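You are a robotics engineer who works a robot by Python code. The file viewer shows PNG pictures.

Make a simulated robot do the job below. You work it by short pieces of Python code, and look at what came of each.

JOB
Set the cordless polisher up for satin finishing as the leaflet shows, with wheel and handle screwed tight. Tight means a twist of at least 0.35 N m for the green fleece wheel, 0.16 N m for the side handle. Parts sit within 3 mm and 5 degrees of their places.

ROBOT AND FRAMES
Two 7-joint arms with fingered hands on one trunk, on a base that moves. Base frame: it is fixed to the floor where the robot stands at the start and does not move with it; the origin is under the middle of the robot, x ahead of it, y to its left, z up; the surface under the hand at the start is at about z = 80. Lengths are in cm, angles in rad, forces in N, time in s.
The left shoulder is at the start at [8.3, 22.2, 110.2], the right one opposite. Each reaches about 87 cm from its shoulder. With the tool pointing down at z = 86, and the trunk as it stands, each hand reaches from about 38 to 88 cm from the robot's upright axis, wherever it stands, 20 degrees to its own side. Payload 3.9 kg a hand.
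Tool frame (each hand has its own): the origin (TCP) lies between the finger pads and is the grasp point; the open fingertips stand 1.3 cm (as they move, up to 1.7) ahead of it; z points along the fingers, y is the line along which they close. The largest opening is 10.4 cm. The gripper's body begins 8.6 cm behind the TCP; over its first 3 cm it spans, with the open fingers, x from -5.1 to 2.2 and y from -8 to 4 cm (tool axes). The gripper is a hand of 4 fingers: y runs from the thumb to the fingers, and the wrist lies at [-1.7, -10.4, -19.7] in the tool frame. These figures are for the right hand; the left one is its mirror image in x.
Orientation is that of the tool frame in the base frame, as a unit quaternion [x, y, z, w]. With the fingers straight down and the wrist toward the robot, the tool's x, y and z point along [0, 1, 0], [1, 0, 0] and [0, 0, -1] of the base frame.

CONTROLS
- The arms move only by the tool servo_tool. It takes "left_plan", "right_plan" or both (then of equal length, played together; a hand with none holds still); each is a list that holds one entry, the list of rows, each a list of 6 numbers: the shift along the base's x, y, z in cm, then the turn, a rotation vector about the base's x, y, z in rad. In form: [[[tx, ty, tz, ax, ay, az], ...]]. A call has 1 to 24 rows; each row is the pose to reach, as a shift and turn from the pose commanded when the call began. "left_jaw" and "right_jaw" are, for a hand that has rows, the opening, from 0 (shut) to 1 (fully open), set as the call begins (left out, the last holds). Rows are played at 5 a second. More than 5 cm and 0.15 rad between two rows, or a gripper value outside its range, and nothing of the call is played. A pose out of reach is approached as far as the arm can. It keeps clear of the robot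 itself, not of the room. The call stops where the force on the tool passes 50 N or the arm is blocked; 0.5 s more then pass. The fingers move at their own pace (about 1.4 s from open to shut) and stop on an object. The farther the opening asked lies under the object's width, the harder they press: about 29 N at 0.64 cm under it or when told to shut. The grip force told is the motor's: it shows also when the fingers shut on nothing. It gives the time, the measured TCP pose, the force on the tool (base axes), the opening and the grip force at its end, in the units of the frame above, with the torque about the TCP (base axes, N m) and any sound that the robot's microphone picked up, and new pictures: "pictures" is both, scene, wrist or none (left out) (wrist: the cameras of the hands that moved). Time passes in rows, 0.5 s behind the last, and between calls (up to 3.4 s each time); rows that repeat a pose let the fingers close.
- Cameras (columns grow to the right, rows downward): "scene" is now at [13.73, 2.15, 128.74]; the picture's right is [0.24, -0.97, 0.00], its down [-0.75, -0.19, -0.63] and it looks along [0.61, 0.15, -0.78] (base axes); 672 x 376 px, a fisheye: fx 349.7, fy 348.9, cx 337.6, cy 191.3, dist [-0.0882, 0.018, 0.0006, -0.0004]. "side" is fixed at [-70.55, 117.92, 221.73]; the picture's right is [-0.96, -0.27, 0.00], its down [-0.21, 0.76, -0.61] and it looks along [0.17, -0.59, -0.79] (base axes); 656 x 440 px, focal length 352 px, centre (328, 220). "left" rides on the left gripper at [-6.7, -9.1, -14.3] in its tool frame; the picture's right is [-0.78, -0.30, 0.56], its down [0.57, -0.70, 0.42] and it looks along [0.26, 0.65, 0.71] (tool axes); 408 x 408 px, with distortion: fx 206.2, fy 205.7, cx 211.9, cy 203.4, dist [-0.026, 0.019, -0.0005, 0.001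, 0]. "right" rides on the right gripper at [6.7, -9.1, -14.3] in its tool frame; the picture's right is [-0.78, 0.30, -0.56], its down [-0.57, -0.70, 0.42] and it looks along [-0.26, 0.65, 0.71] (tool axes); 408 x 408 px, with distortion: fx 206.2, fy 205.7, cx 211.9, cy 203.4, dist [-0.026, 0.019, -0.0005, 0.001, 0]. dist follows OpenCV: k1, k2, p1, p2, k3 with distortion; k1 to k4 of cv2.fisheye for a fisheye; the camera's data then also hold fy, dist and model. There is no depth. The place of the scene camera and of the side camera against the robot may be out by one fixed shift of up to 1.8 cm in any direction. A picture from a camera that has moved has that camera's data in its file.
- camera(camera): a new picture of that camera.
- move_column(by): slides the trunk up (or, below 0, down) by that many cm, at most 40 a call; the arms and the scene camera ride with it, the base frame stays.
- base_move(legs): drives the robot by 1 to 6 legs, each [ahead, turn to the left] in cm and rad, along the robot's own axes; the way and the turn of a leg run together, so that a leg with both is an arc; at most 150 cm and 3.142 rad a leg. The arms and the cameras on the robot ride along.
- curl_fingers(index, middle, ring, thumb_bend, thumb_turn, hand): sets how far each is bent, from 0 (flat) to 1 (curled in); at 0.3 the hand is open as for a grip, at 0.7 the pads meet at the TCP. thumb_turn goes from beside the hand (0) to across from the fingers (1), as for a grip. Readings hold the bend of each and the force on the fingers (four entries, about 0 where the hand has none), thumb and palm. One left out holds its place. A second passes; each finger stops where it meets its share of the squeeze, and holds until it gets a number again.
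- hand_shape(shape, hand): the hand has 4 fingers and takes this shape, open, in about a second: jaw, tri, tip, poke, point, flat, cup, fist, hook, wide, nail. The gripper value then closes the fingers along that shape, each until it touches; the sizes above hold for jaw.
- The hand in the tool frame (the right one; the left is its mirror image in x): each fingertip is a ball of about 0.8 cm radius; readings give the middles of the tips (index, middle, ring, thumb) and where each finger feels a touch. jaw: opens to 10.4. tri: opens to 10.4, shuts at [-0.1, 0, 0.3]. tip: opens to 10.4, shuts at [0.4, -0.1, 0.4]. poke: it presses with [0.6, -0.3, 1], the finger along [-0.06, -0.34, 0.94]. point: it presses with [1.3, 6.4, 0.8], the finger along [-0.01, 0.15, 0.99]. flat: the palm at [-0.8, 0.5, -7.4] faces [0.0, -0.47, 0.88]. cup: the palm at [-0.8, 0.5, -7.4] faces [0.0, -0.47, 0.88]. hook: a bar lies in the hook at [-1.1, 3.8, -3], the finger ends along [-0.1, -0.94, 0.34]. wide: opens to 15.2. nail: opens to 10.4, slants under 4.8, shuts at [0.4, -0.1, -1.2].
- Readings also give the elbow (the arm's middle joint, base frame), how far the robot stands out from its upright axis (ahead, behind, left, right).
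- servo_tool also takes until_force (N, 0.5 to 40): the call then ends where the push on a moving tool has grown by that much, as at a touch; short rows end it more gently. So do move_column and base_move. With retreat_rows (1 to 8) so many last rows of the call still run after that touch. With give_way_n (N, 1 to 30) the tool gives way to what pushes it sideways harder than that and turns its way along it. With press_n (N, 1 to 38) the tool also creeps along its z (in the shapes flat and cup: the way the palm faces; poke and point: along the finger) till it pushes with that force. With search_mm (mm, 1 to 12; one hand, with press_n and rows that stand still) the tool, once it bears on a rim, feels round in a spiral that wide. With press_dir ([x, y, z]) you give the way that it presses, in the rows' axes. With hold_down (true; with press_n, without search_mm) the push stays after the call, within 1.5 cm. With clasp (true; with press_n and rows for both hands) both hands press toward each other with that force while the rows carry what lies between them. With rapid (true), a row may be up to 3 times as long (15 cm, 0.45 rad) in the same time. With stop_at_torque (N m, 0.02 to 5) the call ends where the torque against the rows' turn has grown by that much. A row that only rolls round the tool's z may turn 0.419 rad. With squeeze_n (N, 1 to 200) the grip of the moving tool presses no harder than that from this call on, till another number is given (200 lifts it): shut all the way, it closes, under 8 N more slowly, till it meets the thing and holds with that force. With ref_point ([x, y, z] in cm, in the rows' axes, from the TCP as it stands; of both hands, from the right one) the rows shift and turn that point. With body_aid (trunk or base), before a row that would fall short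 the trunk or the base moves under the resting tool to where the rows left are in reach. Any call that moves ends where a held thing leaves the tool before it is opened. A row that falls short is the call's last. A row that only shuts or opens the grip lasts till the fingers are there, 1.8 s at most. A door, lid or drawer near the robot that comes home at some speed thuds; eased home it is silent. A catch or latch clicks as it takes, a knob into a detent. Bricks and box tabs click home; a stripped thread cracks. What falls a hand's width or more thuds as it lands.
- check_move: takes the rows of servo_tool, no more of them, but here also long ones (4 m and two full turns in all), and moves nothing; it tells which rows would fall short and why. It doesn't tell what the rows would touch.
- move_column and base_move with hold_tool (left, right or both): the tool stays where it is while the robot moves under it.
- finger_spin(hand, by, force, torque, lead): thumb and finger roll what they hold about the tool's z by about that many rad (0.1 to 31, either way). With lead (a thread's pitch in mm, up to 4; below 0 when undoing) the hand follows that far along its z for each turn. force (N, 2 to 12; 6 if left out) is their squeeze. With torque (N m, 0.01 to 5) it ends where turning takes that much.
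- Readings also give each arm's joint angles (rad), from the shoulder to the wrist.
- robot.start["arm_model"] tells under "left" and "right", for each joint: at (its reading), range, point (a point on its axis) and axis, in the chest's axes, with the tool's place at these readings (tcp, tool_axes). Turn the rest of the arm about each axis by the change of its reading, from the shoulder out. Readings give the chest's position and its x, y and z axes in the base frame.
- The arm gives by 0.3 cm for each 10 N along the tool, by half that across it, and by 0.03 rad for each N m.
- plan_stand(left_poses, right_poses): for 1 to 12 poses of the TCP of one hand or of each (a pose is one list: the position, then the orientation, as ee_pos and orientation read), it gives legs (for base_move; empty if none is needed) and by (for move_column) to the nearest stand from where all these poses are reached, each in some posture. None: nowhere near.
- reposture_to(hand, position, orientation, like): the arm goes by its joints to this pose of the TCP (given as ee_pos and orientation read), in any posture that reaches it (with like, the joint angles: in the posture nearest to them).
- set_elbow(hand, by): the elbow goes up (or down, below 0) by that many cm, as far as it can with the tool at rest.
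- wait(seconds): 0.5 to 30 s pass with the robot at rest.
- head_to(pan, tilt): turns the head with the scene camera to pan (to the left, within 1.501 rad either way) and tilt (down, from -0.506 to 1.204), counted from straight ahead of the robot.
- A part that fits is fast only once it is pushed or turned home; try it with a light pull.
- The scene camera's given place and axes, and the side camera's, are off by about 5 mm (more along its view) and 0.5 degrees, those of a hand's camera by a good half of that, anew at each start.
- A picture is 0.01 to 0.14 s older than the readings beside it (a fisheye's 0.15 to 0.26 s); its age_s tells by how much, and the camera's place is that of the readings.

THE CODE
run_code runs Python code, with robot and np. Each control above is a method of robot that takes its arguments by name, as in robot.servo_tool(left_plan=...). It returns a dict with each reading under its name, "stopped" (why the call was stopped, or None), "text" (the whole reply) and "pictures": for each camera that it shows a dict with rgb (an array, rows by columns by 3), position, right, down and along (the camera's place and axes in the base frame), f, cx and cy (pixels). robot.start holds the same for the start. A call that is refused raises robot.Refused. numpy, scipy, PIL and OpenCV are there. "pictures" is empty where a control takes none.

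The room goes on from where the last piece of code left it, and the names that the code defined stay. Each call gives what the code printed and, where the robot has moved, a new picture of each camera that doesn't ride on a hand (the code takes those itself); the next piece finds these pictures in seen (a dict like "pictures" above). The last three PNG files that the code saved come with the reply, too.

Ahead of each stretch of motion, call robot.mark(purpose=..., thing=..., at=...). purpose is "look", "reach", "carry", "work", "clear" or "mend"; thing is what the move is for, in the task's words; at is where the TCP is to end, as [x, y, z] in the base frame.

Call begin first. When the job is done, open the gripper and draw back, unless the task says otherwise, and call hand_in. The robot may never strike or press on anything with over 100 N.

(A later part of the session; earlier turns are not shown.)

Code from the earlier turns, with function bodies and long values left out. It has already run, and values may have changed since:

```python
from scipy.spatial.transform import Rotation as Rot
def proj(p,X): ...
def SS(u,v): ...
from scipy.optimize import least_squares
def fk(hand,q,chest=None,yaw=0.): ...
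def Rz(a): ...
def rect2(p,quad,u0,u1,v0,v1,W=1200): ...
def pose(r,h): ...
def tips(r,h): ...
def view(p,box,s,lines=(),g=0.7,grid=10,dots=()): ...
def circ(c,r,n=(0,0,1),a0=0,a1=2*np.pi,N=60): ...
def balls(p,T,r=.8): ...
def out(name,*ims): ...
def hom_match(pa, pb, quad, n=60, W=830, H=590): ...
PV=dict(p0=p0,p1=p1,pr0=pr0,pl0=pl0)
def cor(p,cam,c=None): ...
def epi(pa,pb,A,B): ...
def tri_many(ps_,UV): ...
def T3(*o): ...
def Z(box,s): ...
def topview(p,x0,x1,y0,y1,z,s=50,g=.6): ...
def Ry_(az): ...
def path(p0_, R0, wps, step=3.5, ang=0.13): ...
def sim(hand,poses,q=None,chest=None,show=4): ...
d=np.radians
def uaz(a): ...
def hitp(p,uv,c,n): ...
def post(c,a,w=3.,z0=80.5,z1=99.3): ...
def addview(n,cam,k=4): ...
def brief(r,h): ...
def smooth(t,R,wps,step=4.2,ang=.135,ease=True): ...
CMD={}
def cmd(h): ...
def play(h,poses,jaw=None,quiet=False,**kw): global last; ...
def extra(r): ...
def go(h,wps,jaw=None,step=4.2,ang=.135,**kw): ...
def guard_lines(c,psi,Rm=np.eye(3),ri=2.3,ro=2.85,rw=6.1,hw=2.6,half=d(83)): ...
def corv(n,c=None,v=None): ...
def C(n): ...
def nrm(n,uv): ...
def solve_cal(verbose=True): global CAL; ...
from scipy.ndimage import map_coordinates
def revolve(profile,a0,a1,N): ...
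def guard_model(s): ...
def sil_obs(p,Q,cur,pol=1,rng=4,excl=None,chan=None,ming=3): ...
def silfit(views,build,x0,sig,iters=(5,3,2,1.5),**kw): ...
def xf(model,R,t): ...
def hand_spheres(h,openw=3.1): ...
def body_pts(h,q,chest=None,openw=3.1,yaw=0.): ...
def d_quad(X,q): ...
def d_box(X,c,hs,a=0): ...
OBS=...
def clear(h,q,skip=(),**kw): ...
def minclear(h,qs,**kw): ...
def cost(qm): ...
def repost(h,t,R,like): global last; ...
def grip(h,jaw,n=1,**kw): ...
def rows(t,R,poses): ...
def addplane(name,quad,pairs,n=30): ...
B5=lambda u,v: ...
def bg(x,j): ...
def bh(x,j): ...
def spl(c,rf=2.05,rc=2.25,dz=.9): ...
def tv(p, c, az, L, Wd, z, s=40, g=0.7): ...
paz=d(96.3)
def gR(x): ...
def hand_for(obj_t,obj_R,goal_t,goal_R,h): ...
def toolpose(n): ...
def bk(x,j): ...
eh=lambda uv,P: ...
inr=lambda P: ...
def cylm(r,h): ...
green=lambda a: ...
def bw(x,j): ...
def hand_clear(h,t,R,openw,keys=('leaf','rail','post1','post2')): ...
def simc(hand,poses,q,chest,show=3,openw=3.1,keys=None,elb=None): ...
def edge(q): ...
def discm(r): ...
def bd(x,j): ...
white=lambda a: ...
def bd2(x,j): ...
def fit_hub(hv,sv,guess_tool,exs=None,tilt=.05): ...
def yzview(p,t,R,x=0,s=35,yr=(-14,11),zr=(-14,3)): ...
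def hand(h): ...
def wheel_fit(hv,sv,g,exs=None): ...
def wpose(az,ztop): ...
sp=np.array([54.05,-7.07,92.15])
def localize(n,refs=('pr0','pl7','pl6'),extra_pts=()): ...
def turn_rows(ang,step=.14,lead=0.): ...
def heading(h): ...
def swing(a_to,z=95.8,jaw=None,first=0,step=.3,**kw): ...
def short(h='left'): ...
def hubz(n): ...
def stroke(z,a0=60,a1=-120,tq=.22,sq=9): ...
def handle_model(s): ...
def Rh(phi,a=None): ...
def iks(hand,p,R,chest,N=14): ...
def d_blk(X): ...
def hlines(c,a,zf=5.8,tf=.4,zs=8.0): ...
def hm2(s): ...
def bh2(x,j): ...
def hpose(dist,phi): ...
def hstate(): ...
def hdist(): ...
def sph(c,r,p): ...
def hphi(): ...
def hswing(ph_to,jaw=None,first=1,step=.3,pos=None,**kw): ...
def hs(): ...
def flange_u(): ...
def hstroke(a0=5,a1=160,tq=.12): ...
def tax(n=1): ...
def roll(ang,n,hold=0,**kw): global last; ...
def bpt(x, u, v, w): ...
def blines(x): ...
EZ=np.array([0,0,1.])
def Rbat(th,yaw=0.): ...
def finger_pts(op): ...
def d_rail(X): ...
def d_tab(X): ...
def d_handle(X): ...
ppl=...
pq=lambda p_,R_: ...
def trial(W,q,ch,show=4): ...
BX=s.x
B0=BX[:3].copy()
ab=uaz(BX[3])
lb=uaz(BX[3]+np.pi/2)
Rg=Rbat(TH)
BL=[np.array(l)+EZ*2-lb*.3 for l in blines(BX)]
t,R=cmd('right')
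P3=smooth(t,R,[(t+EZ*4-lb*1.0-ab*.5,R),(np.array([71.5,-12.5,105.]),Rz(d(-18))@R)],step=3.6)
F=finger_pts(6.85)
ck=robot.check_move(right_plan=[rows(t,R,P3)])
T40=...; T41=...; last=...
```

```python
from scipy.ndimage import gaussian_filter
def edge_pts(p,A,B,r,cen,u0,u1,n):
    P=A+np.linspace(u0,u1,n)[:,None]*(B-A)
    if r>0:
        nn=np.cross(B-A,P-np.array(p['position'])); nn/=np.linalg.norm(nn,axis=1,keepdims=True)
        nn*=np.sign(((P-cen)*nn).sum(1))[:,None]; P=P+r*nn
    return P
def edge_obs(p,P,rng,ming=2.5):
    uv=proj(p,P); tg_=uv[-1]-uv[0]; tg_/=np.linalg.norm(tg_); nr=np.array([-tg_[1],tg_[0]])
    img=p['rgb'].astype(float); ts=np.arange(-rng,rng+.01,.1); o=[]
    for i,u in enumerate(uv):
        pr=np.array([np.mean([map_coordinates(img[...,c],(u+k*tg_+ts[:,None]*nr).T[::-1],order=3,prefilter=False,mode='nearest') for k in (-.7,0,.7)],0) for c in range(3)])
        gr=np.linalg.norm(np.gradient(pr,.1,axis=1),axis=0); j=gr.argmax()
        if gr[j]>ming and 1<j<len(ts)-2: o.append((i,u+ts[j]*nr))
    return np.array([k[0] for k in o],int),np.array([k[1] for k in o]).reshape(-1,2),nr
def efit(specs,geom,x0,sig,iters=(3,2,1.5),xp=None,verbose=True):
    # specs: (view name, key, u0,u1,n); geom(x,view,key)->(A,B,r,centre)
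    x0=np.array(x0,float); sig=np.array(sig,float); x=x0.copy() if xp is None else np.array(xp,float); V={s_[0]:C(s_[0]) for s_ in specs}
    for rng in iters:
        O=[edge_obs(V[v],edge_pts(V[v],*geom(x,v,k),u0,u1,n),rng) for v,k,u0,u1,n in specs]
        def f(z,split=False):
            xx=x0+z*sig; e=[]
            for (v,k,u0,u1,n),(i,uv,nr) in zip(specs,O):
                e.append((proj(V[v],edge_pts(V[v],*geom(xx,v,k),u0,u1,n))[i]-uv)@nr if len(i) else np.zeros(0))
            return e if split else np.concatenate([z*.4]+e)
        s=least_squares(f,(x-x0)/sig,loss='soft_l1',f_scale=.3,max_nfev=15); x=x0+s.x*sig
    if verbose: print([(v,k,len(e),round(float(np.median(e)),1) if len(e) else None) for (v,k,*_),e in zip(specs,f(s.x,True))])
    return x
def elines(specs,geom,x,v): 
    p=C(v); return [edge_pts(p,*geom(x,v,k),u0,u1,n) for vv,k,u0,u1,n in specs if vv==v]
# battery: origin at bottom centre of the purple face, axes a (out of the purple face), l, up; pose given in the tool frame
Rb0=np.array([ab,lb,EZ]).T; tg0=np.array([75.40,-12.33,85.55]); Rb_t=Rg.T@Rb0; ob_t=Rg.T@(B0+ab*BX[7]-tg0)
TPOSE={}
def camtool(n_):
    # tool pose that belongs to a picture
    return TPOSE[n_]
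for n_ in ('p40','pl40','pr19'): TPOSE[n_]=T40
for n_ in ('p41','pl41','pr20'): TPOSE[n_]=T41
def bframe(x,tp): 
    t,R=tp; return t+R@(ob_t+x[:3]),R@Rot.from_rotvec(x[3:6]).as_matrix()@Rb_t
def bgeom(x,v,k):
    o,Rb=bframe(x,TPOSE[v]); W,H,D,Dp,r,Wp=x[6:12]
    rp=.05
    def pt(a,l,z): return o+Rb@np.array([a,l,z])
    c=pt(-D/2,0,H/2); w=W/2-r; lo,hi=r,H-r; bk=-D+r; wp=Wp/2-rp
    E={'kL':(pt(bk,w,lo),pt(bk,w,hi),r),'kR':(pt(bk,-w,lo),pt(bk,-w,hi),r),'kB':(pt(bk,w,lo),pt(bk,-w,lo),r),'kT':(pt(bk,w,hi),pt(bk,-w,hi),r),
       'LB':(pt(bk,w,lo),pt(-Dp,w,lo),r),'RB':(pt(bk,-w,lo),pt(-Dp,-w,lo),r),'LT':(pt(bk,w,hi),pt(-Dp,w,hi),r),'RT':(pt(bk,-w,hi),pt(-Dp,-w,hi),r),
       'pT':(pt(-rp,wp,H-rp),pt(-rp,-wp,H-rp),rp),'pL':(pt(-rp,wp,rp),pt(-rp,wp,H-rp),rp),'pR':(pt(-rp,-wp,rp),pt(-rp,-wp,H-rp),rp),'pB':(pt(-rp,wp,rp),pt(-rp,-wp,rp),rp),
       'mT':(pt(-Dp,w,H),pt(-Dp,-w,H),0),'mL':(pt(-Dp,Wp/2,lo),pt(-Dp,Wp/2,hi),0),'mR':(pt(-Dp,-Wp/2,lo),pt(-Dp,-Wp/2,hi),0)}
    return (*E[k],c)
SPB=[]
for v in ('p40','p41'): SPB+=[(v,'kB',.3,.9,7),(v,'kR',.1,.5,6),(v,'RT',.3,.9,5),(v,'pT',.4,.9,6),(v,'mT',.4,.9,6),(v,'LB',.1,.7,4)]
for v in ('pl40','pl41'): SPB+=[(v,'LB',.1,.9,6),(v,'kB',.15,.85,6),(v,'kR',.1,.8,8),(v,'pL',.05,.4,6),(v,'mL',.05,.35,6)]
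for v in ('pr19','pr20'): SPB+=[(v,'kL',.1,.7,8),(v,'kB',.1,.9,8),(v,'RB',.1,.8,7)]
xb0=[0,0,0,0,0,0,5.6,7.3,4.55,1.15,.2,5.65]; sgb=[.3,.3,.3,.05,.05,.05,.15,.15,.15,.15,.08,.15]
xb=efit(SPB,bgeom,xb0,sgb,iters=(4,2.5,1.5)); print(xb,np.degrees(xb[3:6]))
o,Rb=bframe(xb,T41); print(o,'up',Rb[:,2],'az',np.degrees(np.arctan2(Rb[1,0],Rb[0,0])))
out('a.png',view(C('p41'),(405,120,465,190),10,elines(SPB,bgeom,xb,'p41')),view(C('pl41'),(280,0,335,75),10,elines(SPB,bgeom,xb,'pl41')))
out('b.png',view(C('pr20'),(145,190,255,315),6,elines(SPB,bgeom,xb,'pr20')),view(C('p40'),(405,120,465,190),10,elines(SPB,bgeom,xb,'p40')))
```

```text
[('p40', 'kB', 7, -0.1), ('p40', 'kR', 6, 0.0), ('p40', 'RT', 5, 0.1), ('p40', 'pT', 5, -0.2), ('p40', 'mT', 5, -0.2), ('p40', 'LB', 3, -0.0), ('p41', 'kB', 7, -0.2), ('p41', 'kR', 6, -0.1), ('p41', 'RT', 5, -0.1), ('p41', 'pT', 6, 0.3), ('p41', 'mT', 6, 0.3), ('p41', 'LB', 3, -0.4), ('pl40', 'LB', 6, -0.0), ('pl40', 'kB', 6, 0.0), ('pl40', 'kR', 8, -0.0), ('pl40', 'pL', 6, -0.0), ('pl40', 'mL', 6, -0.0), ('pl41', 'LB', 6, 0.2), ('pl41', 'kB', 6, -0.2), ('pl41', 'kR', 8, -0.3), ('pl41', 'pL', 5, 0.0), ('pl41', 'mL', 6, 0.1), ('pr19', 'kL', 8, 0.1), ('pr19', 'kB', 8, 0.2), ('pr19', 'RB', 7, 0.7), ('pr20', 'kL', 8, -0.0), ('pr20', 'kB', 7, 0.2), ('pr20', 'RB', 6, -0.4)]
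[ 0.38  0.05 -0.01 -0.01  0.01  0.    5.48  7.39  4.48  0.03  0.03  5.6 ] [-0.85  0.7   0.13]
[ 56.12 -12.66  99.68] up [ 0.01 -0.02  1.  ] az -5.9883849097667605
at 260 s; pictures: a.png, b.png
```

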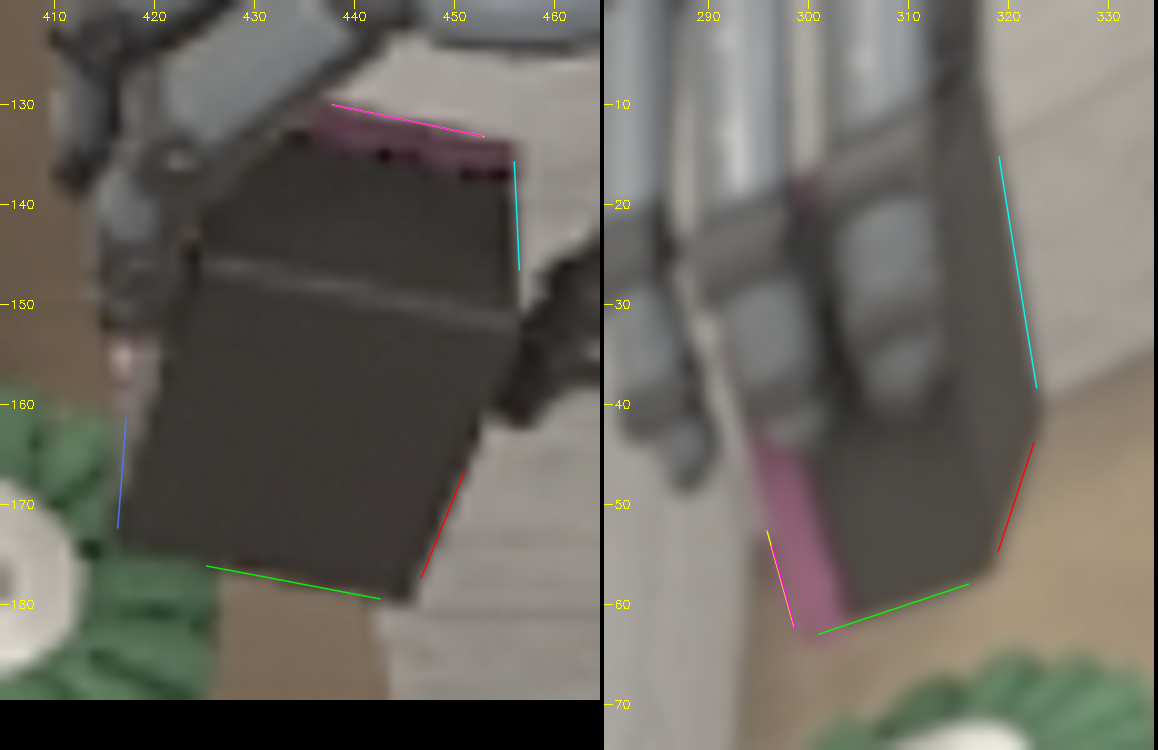

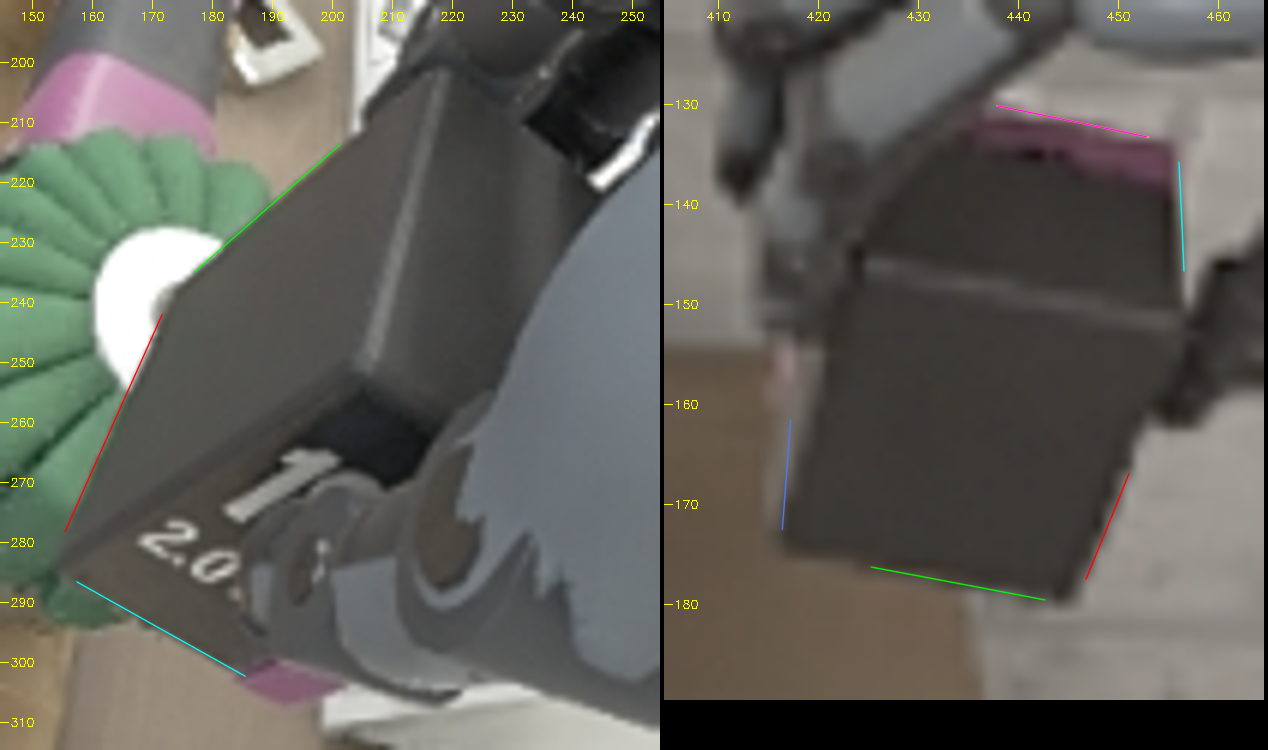

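```python
xp=xb.copy(); xp[9]=1.05; xp[10]=.15
SPB=[s_ for s_ in SPB if not (s_[0].startswith('p4') and s_[1]=='LB')]
xb=efit(SPB,bgeom,xb0,sgb,iters=(1.5,1.3),xp=xp); print(xb,np.degrees(xb[3:6]))
o,Rb=bframe(xb,T41); print(o,'up',Rb[:,2],'az',np.degrees(np.arctan2(Rb[1,0],Rb[0,0])))
# polisher rear: origin at top centre of the rear face; axes A (rearward), Lr (to the near side), up
def rframe(x):
    A=uaz(x[3]); Lr=uaz(x[3]+np.pi/2); return np.array(x[:3]),Rot.from_rotvec(A*x[4]).as_matrix()@np.array([A,Lr,EZ]).T
def rlines(x):
    o,Rr=rframe(x); W,H,w,pr_,zt,zb=x[5:11]; pt=lambda a,l,z:o+Rr@np.array([a,l,z])
    return [[pt(0,W/2,-H),pt(0,W/2,0),pt(0,-W/2,0),pt(0,-W/2,-H)],[pt(pr_,w/2,-zb),pt(pr_,w/2,-zt),pt(pr_,-w/2,-zt),pt(pr_,-w/2,-zb),pt(pr_,w/2,-zb)],[pt(0,w/2,-zt),pt(pr_,w/2,-zt)],[pt(0,-w/2,-zt),pt(pr_,-w/2,-zt)]]
rear=sp+uaz(paz)*21.5; xr0=[rear[0],rear[1],90.5,paz,0,5.6,6,3.2,.7,.5,5.5]
def around(n_,X,h_,s_,L):
    u=proj(C(n_),np.array(X)); return view(C(n_),(u[0]-h_,u[1]-h_,u[0]+h_,u[1]+h_),s_,L)
cc=[rear[0],rear[1],88]
out('a.png',around('pl41',cc,24,13,rlines(xr0)),around('pl2',cc,45,7,rlines(xr0)),around('p36',cc,24,13,rlines(xr0)))
out('b.png',around('pl41',cc,24,13,[]),around('pl2',cc,45,7,[]),around('p36',cc,24,13,[]))
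vv=[]
for n_ in PV:
    p=C(n_); dv=np.array(cc)-p['position']
    if dv@p['along']>0:
        u=proj(p,np.array(cc)); H,W=p['rgb'].shape[:2]
        if 10<u[0]<W-10 and 10<u[1]<H-10 and not n_[1].isdigit(): vv.append((n_,round(float(np.linalg.norm(dv))),np.round(-dv).astype(int).tolist(),np.round(u).astype(int).tolist()))
for v in vv: print(v)
```

```text
[('p40', 'kB', 7, -0.3), ('p40', 'kR', 6, -0.0), ('p40', 'RT', 5, 0.1), ('p40', 'pT', 5, -0.4), ('p40', 'mT', 6, -0.1), ('p41', 'kB', 7, -0.3), ('p41', 'kR', 6, -0.2), ('p41', 'RT', 5, 0.0), ('p41', 'pT', 6, 0.0), ('p41', 'mT', 6, 0.6), ('pl40', 'LB', 6, -0.1), ('pl40', 'kB', 6, 0.0), ('pl40', 'kR', 8, -0.0), ('pl40', 'pL', 6, 0.1), ('pl40', 'mL', 6, 0.0), ('pl41', 'LB', 6, 0.1), ('pl41', 'kB', 6, -0.2), ('pl41', 'kR', 8, -0.2), ('pl41', 'pL', 5, 0.1), ('pl41', 'mL', 6, -0.2), ('pr19', 'kL', 8, 0.1), ('pr19', 'kB', 8, 0.2), ('pr19', 'RB', 7, 0.7), ('pr20', 'kL', 8, -0.0), ('pr20', 'kB', 7, 0.1), ('pr20', 'RB', 7, -0.4)]
[ 0.42  0.06 -0.01 -0.01  0.02  0.01  5.56  7.46  4.46  1.07  0.1   5.56] [-0.69  0.86  0.41]
[ 56.08 -12.65  99.67] up [ 0.01 -0.01  1.  ] az -6.224854159603231
('pr1', 66, [-11, -19, 62], [12, 237])
('pl2', 33, [-22, 8, 24], [169, 378])
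('pl6', 35, [-11, -20, 27], [196, 270])
('pl7', 39, [7, -27, 27], [193, 226])
('pr2', 66, [-11, -18, 62], [13, 237])
('pl8', 35, [8, -26, 22], [169, 221])
('pl9', 33, [8, -26, 19], [159, 215])
('pl10', 35, [7, -29, 18], [173, 229])
('pl11', 35, [6, -29, 18], [173, 227])
('pl12', 39, [8, -32, 20], [174, 179])
('pl13', 38, [8, -32, 19], [168, 175])
('pl14', 55, [-7, 37, 40], [316, 138])
('pr3', 66, [-11, -18, 62], [13, 237])
('pl24', 51, [-7, 36, 35], [312, 120])
('pl25', 42, [1, -33, 26], [156, 248])
('pr4', 66, [-11, -18, 62], [11, 238])
('pl26', 40, [1, -33, 22], [141, 243])
('ph1', 72, [-38, -14, 59], [288, 205])
('ph2', 71, [-38, -14, 59], [288, 203])
('pr5', 66, [-11, -18, 62], [12, 238])
('pr6', 40, [-23, -21, 25], [241, 200])
('pr7', 35, [-24, -21, 14], [287, 170])
('pr8', 35, [-24, -22, 14], [287, 170])
('pr9', 35, [-24, -22, 14], [287, 170])
('pr10', 36, [-24, -21, 17], [271, 180])
('pr11', 39, [-25, -28, 9], [256, 365])
('pl30', 57, [-11, 31, 46], [319, 168])
('pr12', 37, [-23, -28, 9], [273, 367])
('pl31', 57, [-11, 31, 46], [319, 168])
('pr13', 40, [-22, -34, -4], [243, 200])
('pl32', 57, [-11, 31, 47], [320, 168])
('pl33', 57, [-11, 31, 46], [319, 168])
('pl34', 57, [-11, 31, 46], [319, 168])
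('pl35', 57, [-11, 31, 46], [320, 168])
('pl36', 57, [-11, 31, 46], [319, 168])
('pl37', 57, [-11, 31, 46], [319, 168])
('pr14', 53, [-1, -46, 25], [214, 173])
('pl38', 57, [-11, 31, 46], [319, 168])
('pr15', 55, [17, -46, 25], [161, 123])
('pr16', 46, [20, -39, 13], [162, 67])
('pr17', 44, [19, -39, 9], [172, 48])
('pr18', 45, [20, -39, 11], [166, 60])
('pr19', 49, [12, -38, 29], [93, 129])
('pl41', 57, [-11, 31, 46], [318, 168])
('pr20', 48, [-6, -38, 29], [171, 179])
at 260 s; pictures: a.png, b.png
```

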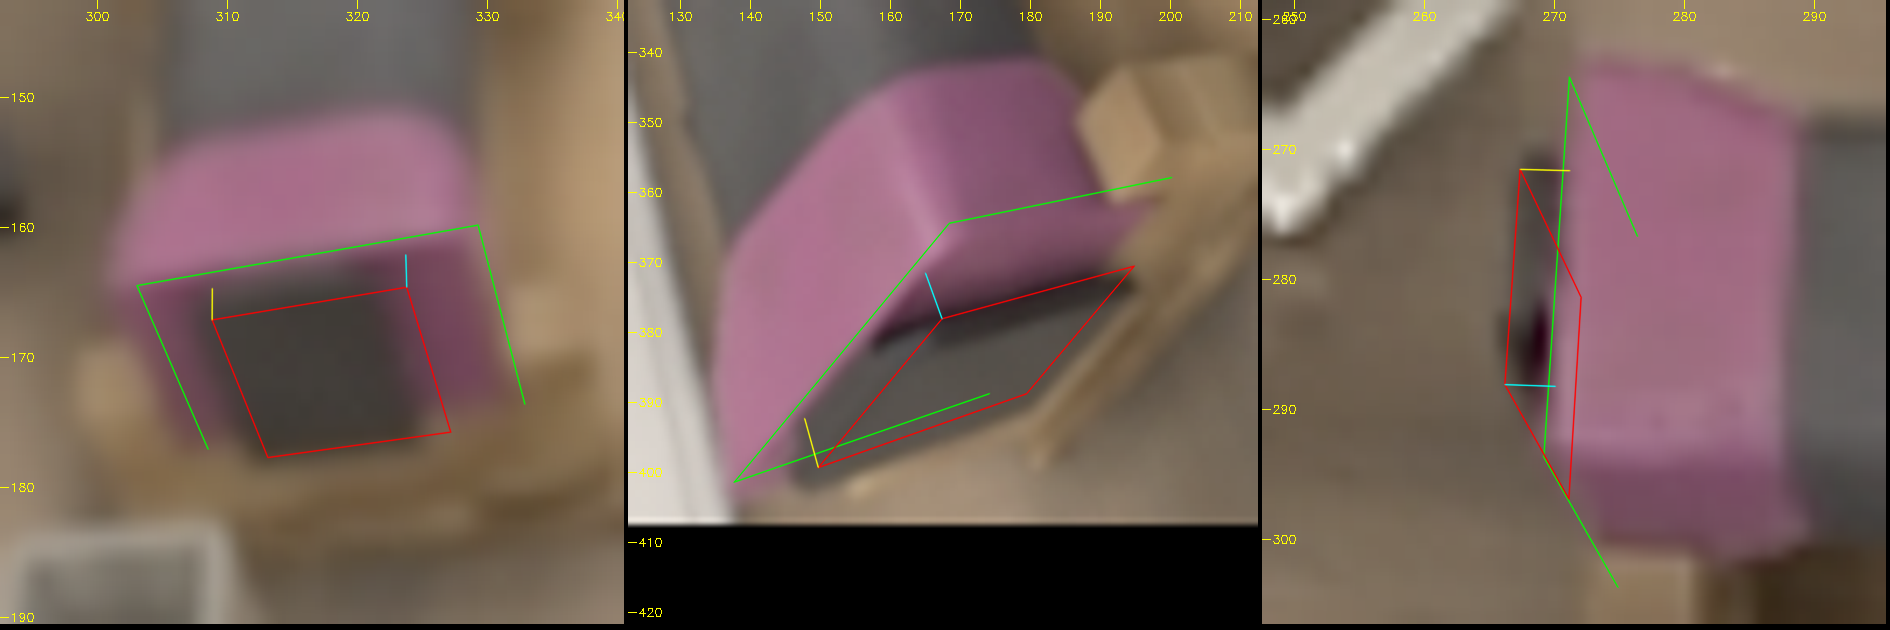

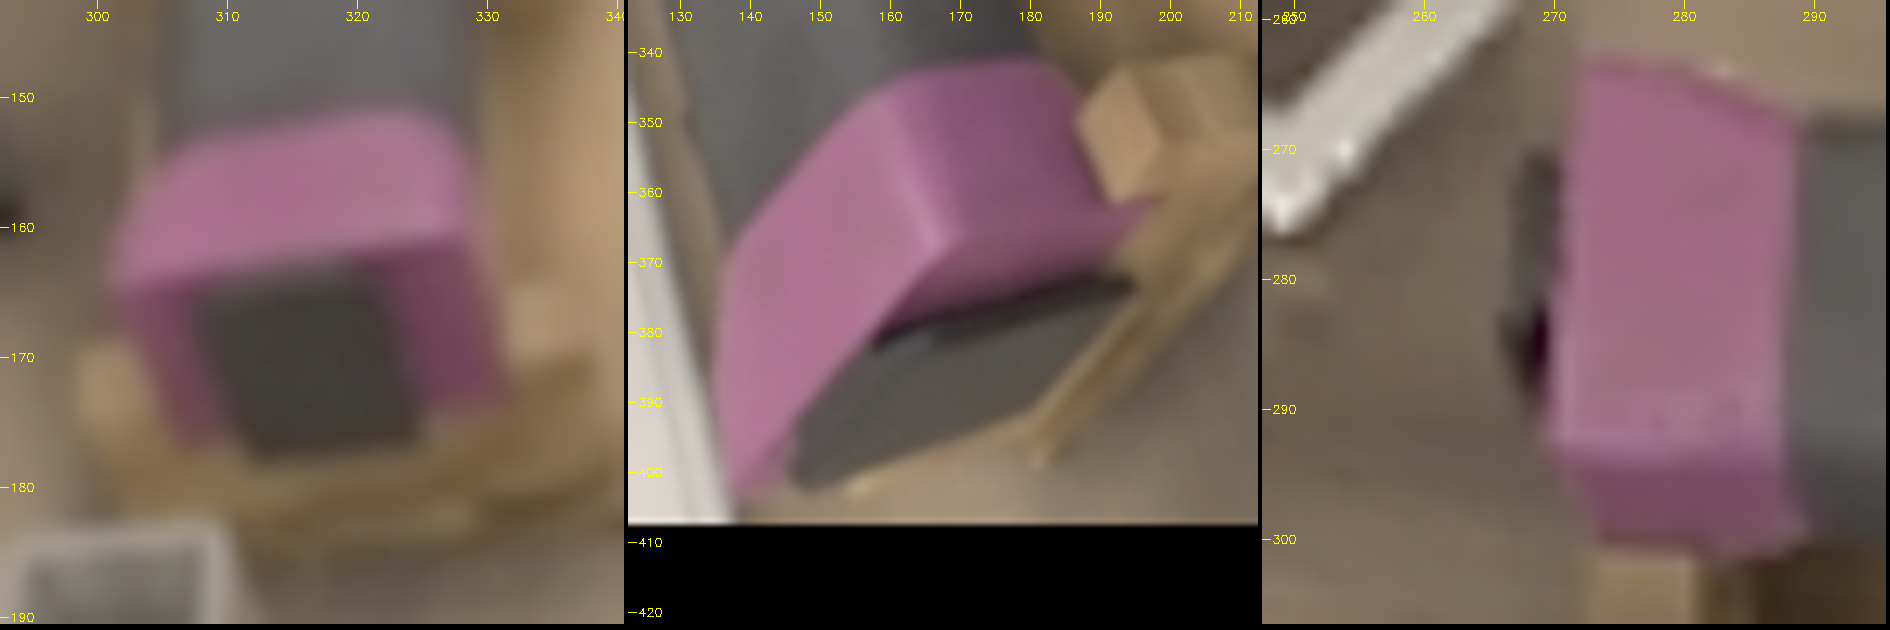

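```python
def rgeom(x,v,k):
    o,Rr=rframe(x); W,H,w,pr_,zt,zb=x[5:11]; pt=lambda a,l,z:o+Rr@np.array([a,l,z]); r=.5; c=pt(-1,0,-H/2)
    E={'top':(pt(0,W/2-r,0),pt(0,-W/2+r,0),0),'far':(pt(0,-W/2,-r),pt(0,-W/2,-H+r),0),'near':(pt(0,W/2,-r),pt(0,W/2,-H+r),0),
       'tfar':(pt(0,-W/2+r,-r),pt(-1.6,-W/2+r,-r),r),'tnear':(pt(0,W/2-r,-r),pt(-1.6,W/2-r,-r),r),
       'rF':(pt(pr_,-w/2,-zt),pt(pr_,-w/2,-zb),0),'rN':(pt(pr_,w/2,-zt),pt(pr_,w/2,-zb),0),'rB':(pt(pr_,w/2,-zb),pt(pr_,-w/2,-zb),0),'rT':(pt(pr_,w/2,-zt),pt(pr_,-w/2,-zt),0),
       'rFi':(pt(pr_-.3,-w/2,-zt),pt(pr_-.3,-w/2,-zb),0),'rNi':(pt(pr_-.3,w/2,-zt),pt(pr_-.3,w/2,-zb),0)}
    return (*E[k],c)
SPR=[]
for v in ('pl41','pl38'): SPR+=[(v,'top',0,1,9),(v,'far',.1,.8,6),(v,'near',.1,.8,6),(v,'rFi',.15,.85,6),(v,'rNi',.15,.85,6),(v,'rB',.2,.8,5),(v,'tfar',.1,.9,4)]
for v in ('p36','p37','p39'): SPR+=[(v,'top',0,1,9),(v,'tfar',.15,.9,5),(v,'rT',.4,.9,5)]
for v in ('p41','p35'): SPR+=[(v,'top',0,1,9),(v,'tfar',.15,.9,5),(v,'near',.1,.6,5)]
xr0=[rear[0]+.3,rear[1],90.5,paz,0,5.6,6,3.0,.7,.6,5.6]; sgr=[.3,.3,.3,.01,.01,.15,.3,.3,.2,.3,.4]
xr=efit(SPR,rgeom,xr0,sgr,iters=(2,1.5,1.3)); print(xr,np.degrees(xr[3:5]))
out('a.png',around('pl41',cc,24,13,elines(SPR,rgeom,xr,'pl41')),around('p41',cc,24,13,elines(SPR,rgeom,xr,'p41')),around('p36',cc,24,13,elines(SPR,rgeom,xr,'p36')))
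out('b.png',around('pr20',cc,24,13,rlines(xr)),around('pl2',cc,45,7,rlines(xr)),around('pr9',cc,24,13,rlines(xr)))
# wheel centre now, for the polisher's heading
print(np.degrees(np.arctan2(xr[1]-sp[1],xr[0]-sp[0])),np.linalg.norm(xr[:2]-sp[:2]))
out('c.png',around('p36',[54,-7,96],45,8,[circ([54.05,-7.07,96.1],2.25),circ([54.05,-7.07,96.1],.8)]),around('pl41',[54,-7,96],30,12,[circ([54.05,-7.07,96.1],2.25),circ([54.05,-7.07,96.1],.8)]))
```

```text
[('pl41', 'top', 9, -0.1), ('pl41', 'far', 6, 0.1), ('pl41', 'near', 6, 0.3), ('pl41', 'rFi', 6, -0.1), ('pl41', 'rNi', 6, -0.2), ('pl41', 'rB', 5, -0.1), ('pl41', 'tfar', 4, 0.2), ('pl38', 'top', 9, -0.0), ('pl38', 'far', 6, -0.1), ('pl38', 'near', 5, 0.6), ('pl38', 'rFi', 6, -0.1), ('pl38', 'rNi', 6, 0.0), ('pl38', 'rB', 5, 0.1), ('pl38', 'tfar', 4, 0.3), ('p36', 'top', 9, 0.1), ('p36', 'tfar', 5, -0.1), ('p36', 'rT', 5, -0.1), ('p37', 'top', 9, 0.0), ('p37', 'tfar', 5, -0.3), ('p37', 'rT', 5, -0.1), ('p39', 'top', 9, 0.1), ('p39', 'tfar', 4, -0.2), ('p39', 'rT', 5, 0.0), ('p41', 'top', 9, 0.2), ('p41', 'tfar', 4, -0.1), ('p41', 'near', 5, 0.1), ('p35', 'top', 8, -0.0), ('p35', 'tfar', 5, -0.3), ('p35', 'near', 5, 0.2)]
[52.03 14.3  90.34  1.67 -0.01  6.01  6.    3.26  1.03  1.4   5.24] [95.72 -0.29]
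95.40196604391072 21.465764209444444
at 260 s; pictures: a.png, b.png, c.png
```

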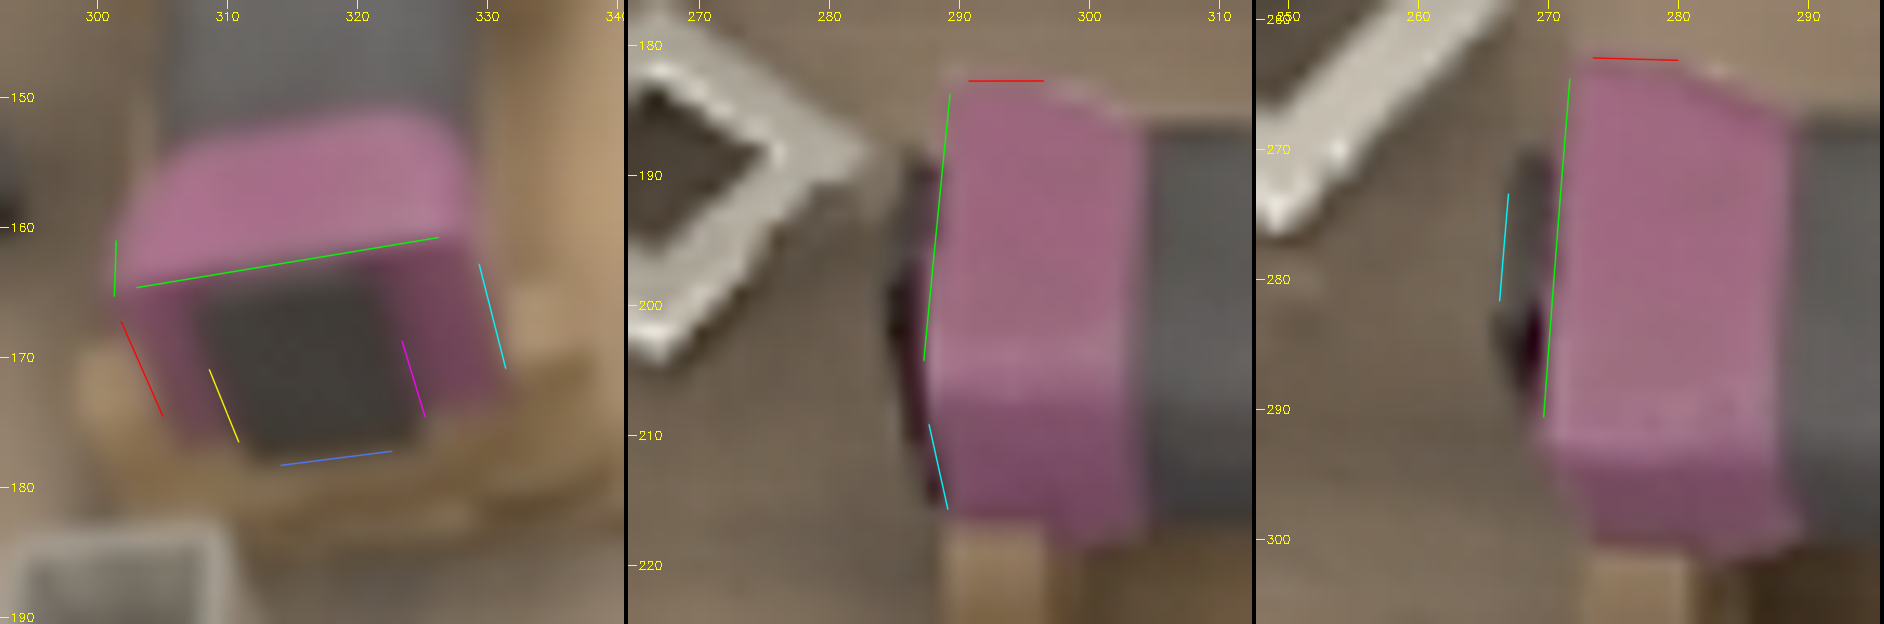

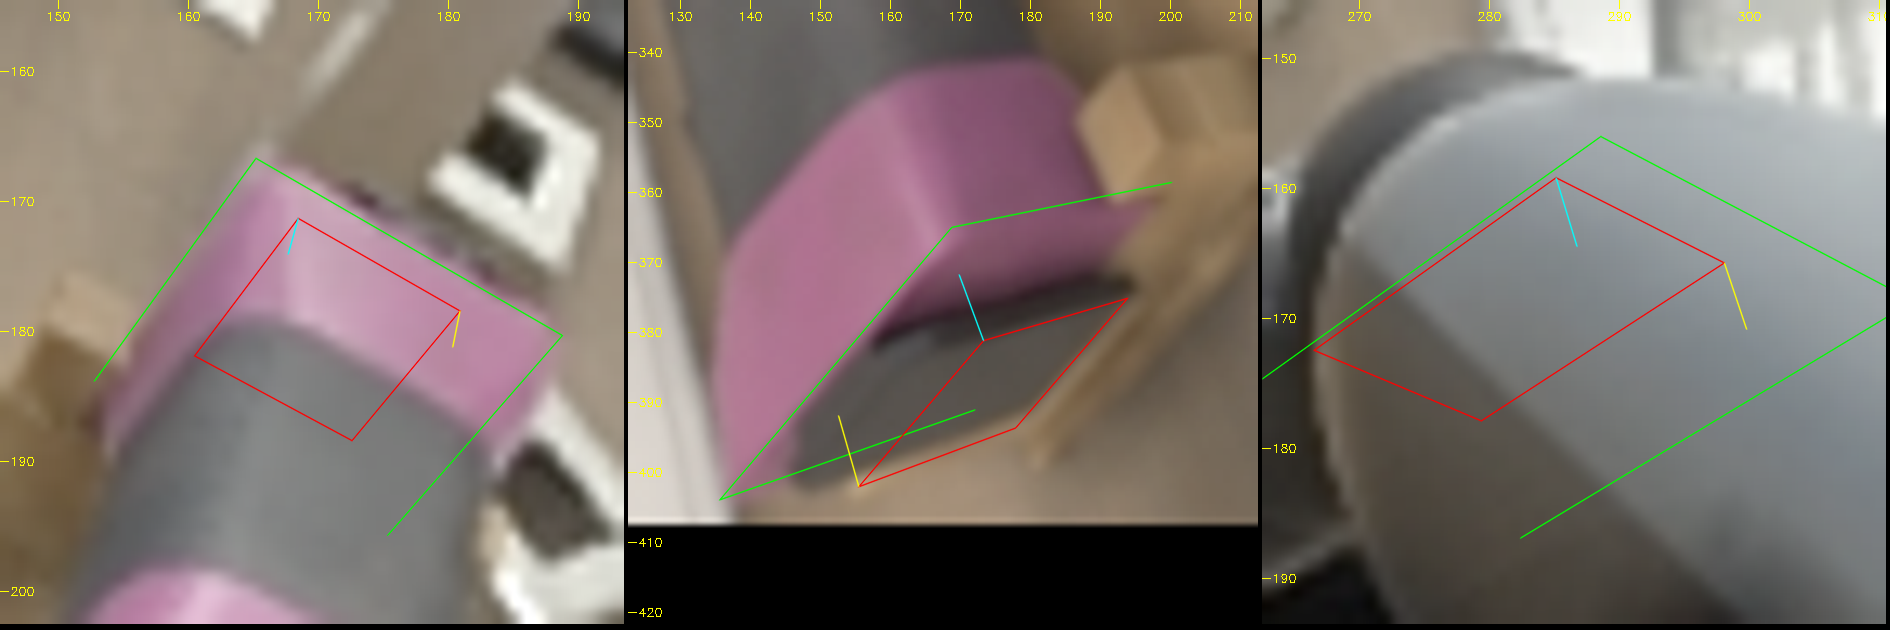

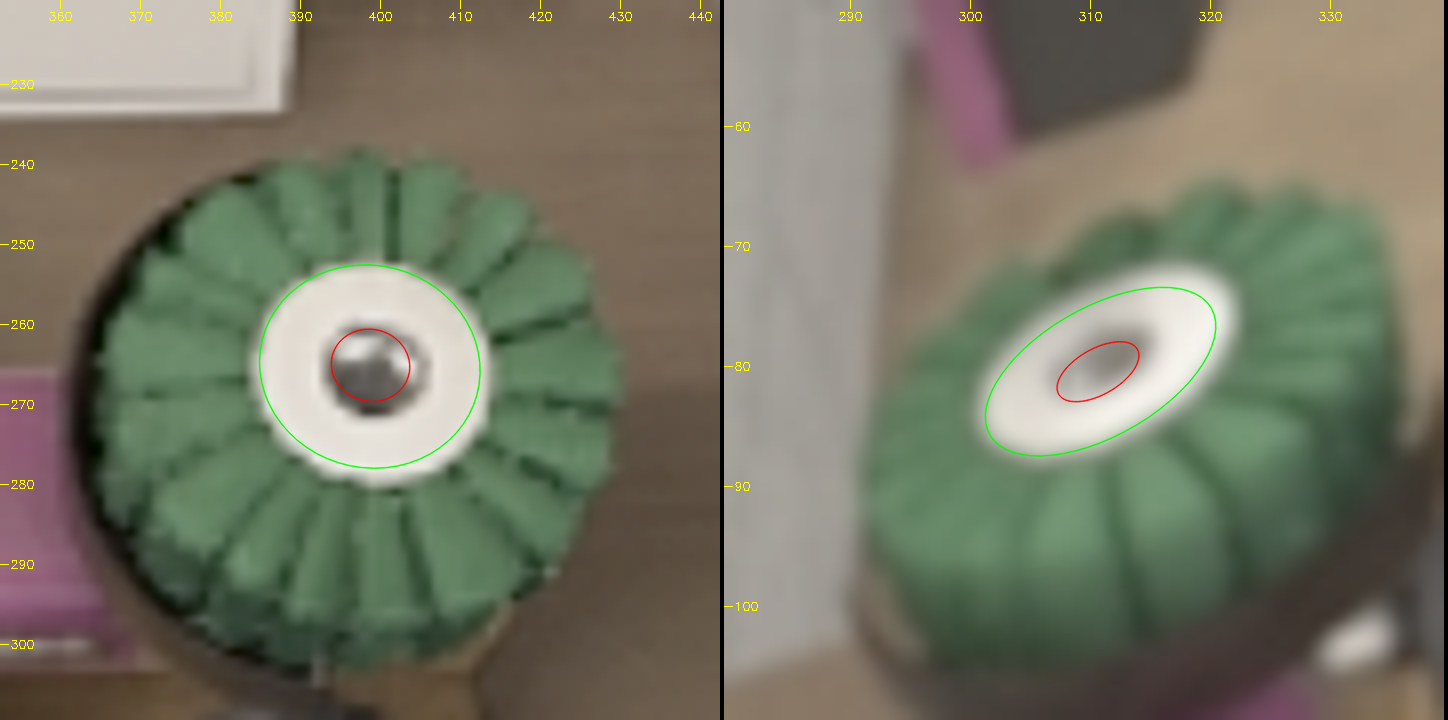

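```python
raz=d(95.4)
def bgoal(zb,da=0.05,dl=0.,xr_=None,xb_=None):
    # tool pose that puts the battery's purple bottom edge at height zb, da behind the rear face, dl to the near side
    xr_=xr if xr_ is None else xr_; xb_=xb if xb_ is None else xb_
    A=uaz(raz); Lr=uaz(raz+np.pi/2); Rw_=np.array([-A,-Lr,EZ]).T
    ow=np.array([xr_[0],xr_[1],zb])+A*da+Lr*dl
    o_t,R_t=bframe(xb_,(np.zeros(3),np.eye(3))); Rt=Rw_@R_t.T
    return ow-Rt@o_t,Rt
def bcorners(tp):
    o,Rb=bframe(xb,tp); return np.array([o+Rb@[a,l,z] for a in (0,-4.5) for l in (-2.8,2.8) for z in (0,7.4)])
t,R=cmd('right'); q=np.array(last['right_joint angles']); ch=np.array(last['chest position'])
ph_,Rh_=bgoal(92.2); print(ph_)
pe,Re=bgoal(94.5)
sol=[s_ for s_ in iks('right',pe,Re,ch,N=24) if s_[6]>0 and s_[5]<0]; qe=min(sol,key=lambda v:abs(v[0]-.9)); print(qe)
PATHS={}
for k in (0.,.4,.7,1.):
    W=[]
    for u in (.2,.4,.6,.8):
        tj,Rj,_=fk('right',q*(1-u)+qe*u,ch)
        us=np.interp(u,[0,.2,.4,.6,.8,1],[0,.3,.56,.78,.93,1])
        tc=t*(1-us)+pe*us; tc[2]=np.interp(u,[0,.2,.5,.8,1],[t[2],t[2],104,102,pe[2]])
        Rc_=Rot.from_rotvec(u*Rot.from_matrix(Re@R.T).as_rotvec()).as_matrix()@R
        W.append((tc*(1-k)+tj*k,Rot.from_rotvec(k*Rot.from_matrix(Rj@Rc_.T).as_rotvec()).as_matrix()@Rc_))
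    W+=[(pe,Re),(ph_,Rh_)]
    P=smooth(t,R,W); PATHS[k]=P; print('k',k,len(P))
    qs=simc('right',P,q,ch,show=3,openw=5.7)
    print(' battery clear',{kk:round(min(float(OBS[kk](bcorners(tp)).min()) for tp in P),1) for kk in ('wheel','rail','post1','pol')},'max dq',np.abs(np.diff(qs,axis=0)).max().round(2))
    print(' ',robot.check_move(right_plan=[rows(t,R,P+[bgoal(84)])])['text'][:160])
```

```text
[51.66 17.08 97.68]
[ 1.02  0.17 -1.35  1.65  0.16 -1.55  1.54]
k 0.0 12
0 [ 53.25 -10.2  105.19] err 0.0 [ 0.89  1.18 -1.05  1.63 -0.97  0.87  2.  ] elb [ 25. -45. 125.] {'wheel': 7.2}
3 [ 52.56   1.63 104.73] err 0.0 [ 1.69  1.04 -1.91  1.8  -1.26  0.19  3.  ] elb [ 32. -38. 138.] {'wheel': 6.7}
6 [ 52.01  11.2  103.19] err 0.0 [ 2.28  0.36 -2.48  1.91  0.01 -0.44  2.79] elb [ 32. -16. 149.] {}
9 [ 51.69  16.56 101.13] err 0.0 [ 2.3   0.07 -2.31  1.83  0.85 -0.71  2.55] elb [ 30.  -8. 146.] {'post1': 6.1}
11 [51.66 17.08 97.68] err 0.0 [ 2.17  0.01 -2.26  1.73  0.94 -0.86  2.51] elb [ 32.  -7. 142.] {'post1': 5.5, 'pol': 5.2}
 battery clear {'wheel': 3.0, 'rail': 15.3, 'post1': 5.6, 'pol': 1.4} max dq 0.59
  every row is in reach
right fingertips at the last pose, as now bent (base frame): [[55.0, 18.5, 89.7], [55.3, 16.4, 89.8], [56.3, 14.3, 90.4], [48.3, 16.8, 88.
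k 0.4 13
0 [ 53.87 -10.22 105.6 ] err 0.0 [ 0.88  1.17 -1.03  1.61 -0.93  0.88  1.95] elb [ 25. -45. 124.] {'wheel': 7.5}
3 [ 56.14   1.2  106.97] err 0.0 [ 1.08  1.06 -1.24  1.7  -1.23  0.38  2.56] elb [ 29. -42. 126.] {}
6 [ 56.97  10.02 106.37] err 0.0 [ 1.93  0.7  -2.24  1.83 -0.29 -0.47  2.58] elb [ 35. -28. 142.] {}
9 [ 55.08  15.61 102.86] err 0.0 [ 1.99  0.36 -2.17  1.83  0.48 -0.85  2.4 ] elb [ 36. -18. 141.] {}
12 [51.66 17.08 97.68] err 0.0 [ 1.91  0.15 -2.08  1.73  0.81 -1.08  2.31] elb [ 36. -13. 137.] {'post1': 5.5, 'pol': 5.2}
 battery clear {'wheel': 3.8, 'rail': 14.0, 'post1': 5.6, 'pol': 1.4} max dq 0.61
  every row is in reach
right fingertips at the last pose, as now bent (base frame): [[55.0, 18.5, 89.7], [55.3, 16.4, 89.8], [56.3, 14.3, 90.4], [48.3, 16.8, 88.
k 0.7 15
0 [ 54.14 -10.4  105.72] err 0.0 [ 0.87  1.16 -1.02  1.59 -0.91  0.89  1.91] elb [ 25. -45. 124.] {'wheel': 7.6}
3 [ 57.84   0.08 108.1 ] err 0.0 [ 0.91  1.01 -1.06  1.63 -1.    0.46  2.16] elb [ 28. -42. 122.] {}
6 [ 60.35   8.41 109.08] err 0.0 [ 1.47  0.9  -1.78  1.71 -0.65 -0.27  2.42] elb [ 34. -36. 132.] {}
9 [ 59.92  14.08 106.21] err 0.0 [ 1.65  0.61 -1.95  1.76  0.04 -0.77  2.24] elb [ 37. -27. 134.] {}
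12 [ 53.08  16.87 101.66] err 0.0 [ 1.7   0.34 -1.88  1.8   0.56 -1.19  2.12] elb [ 38. -19. 133.] {'post1': 6.8}
14 [51.66 17.08 97.68] err 0.0 [ 1.64  0.24 -1.88  1.71  0.65 -1.26  2.11] elb [ 38. -17. 131.] {'post1': 5.5, 'pol': 5.2}
 battery clear {'wheel': 3.9, 'rail': 11.5, 'post1': 5.6, 'pol': 1.4} max dq 0.33
  every row is in reach
right fingertips at the last pose, as now bent (base frame): [[55.0, 18.5, 89.7], [55.3, 16.4, 89.8], [56.3, 14.3, 90.4], [48.3, 16.8, 88.
k 1.0 16
0 [ 54.4  -10.38 105.85] err 0.0 [ 0.86  1.16 -1.01  1.58 -0.9   0.9   1.89] elb [ 25. -45. 124.] {'wheel': 7.7}
3 [ 59.45   0.09 109.05] err 0.0 [ 0.81  0.93 -0.95  1.56 -0.88  0.51  1.93] elb [ 28. -41. 119.] {}
6 [ 63.53   8.37 111.31] err 0.0 [ 0.99  0.8  -1.19  1.56 -0.85 -0.05  2.18] elb [ 32. -37. 120.] {}
9 [ 64.04  13.82 108.71] err 0.0 [ 1.25  0.64 -1.55  1.63 -0.23 -0.67  2.03] elb [ 36. -31. 124.] {}
12 [ 57.18  16.58 103.21] err 0.0 [ 1.32  0.42 -1.6   1.72  0.21 -1.19  1.88] elb [ 37. -25. 124.] {}
15 [51.66 17.08 97.68] err 0.0 [ 1.31  0.25 -1.63  1.67  0.41 -1.43  1.84] elb [ 37. -20. 122.] {'post1': 5.5, 'pol': 5.2}
 battery clear {'wheel': 4.0, 'rail': 9.1, 'post1': 5.4, 'pol': 1.4} max dq 0.25
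  every row is in reach
right fingertips at the last pose, as now bent (base frame): [[55.0, 18.5, 89.7], [55.3, 16.4, 89.8], [56.3, 14.3, 90.4], [48.3, 16.8, 88.
at 260 s; pictures: scene, side
```

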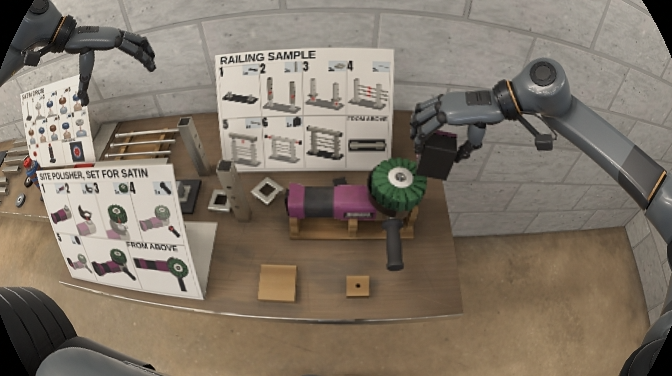

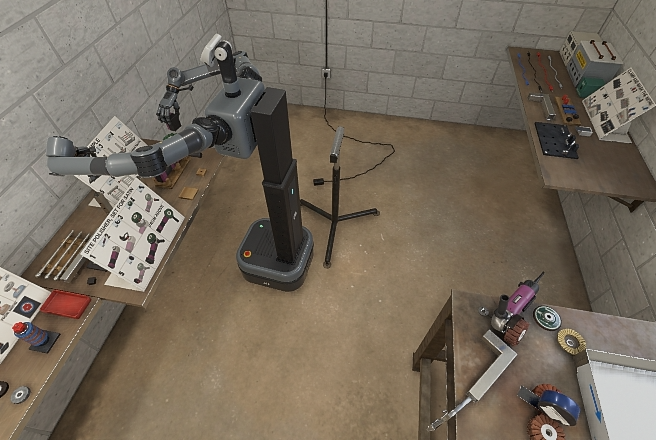

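```python
P=PATHS[.7][:-1]+[bgoal(92.1),bgoal(91.6)]
print([p_[2].round(1) for p_,_ in P])
robot.mark(purpose='carry',thing='battery',at=[float(v) for v in bgoal(84.0)[0]])
play('right',P,quiet=True); short('right'); hand('right'); print(last['right_elbow'])
addview('p42','scene'); addview('pl42','left'); addview('pr21','right'); T42=pose(last,'right')
for n_ in ('p42','pl42','pr21'): localize(n_); TPOSE[n_]=T42
def bl(x,tp):
    o,Rb=bframe(x,tp); W,H,D,Dp=x[6:10]
    return [[o+Rb@[a,l*W/2,z*H] for l,z in ((1,0),(1,1),(-1,1),(-1,0),(1,0))] for a in (0,-D)]
L=rlines(xr)[:2]+bl(xb,T42)
cc2=[51.8,15.5,91]
out('a.png',around('pl42',cc2,40,10,L),around('pr21',cc2,70,6,L))
out('b.png',around('pl42',cc2,40,10,[]),around('pr21',cc2,70,6,[]))
out('c.png',around('p42',cc2,50,8,L))
```

```text
[np.float64(105.7), np.float64(106.6), np.float64(107.4), np.float64(108.1), np.float64(108.8), np.float64(109.2), np.float64(109.1), np.float64(108.4), np.float64(107.6), np.float64(106.2), np.float64(104.5), np.float64(103.0), np.float64(101.7), np.float64(99.6), np.float64(97.6), np.float64(97.1)]
t 263.4 pos [51.69, 17.19, 96.94] head 6 F [-1.2, -0.2, -4.1] T [-0.02, 0.03, 0.02] open 5.45 ff [10.7, 7.8, 0.0, 0.0, 18.6, 0.0] q [1.836, 0.173, -2.049, 1.714, 0.763, -1.117, 2.271] None
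  >> right joints allow a turn about the tool's z of: [1.222, -2.793]
 tips [[1.03, 3.4, 0.42], [-1.1, 3.48, 0.46], [-3.21, 4.43, 0.06], [-0.04, -3.52, 0.33]] 
 bend [0.5, 0.49, 0.42, 0.54, 1.0] touch [[1.03, 3.03, 0.3], [-1.14, 2.98, 0.27], None, [0.04, -2.96, 0.37]] ff [10.7, 7.8, 0.0, 0.0, 18.6, 0.0] grip 18.4
[36.8, -13.17, 135.66]
p42 78 drot mrad [-0.02  0.65 -0.23] dpos [ 0.04 -0.02 -0.06] res 0.0781512307261636
pl42 90 drot mrad [-0.25 -0.08 -0.06] dpos [ 0.08 -0.02 -0.03] res 0.0633095363553906
pr21 43 drot mrad [ 0.44  0.08 -0.85] dpos [-0.09  0.07  0.04] res 0.06339474723568372
at 263 s; pictures: scene, side, a.png, b.png, c.png
```

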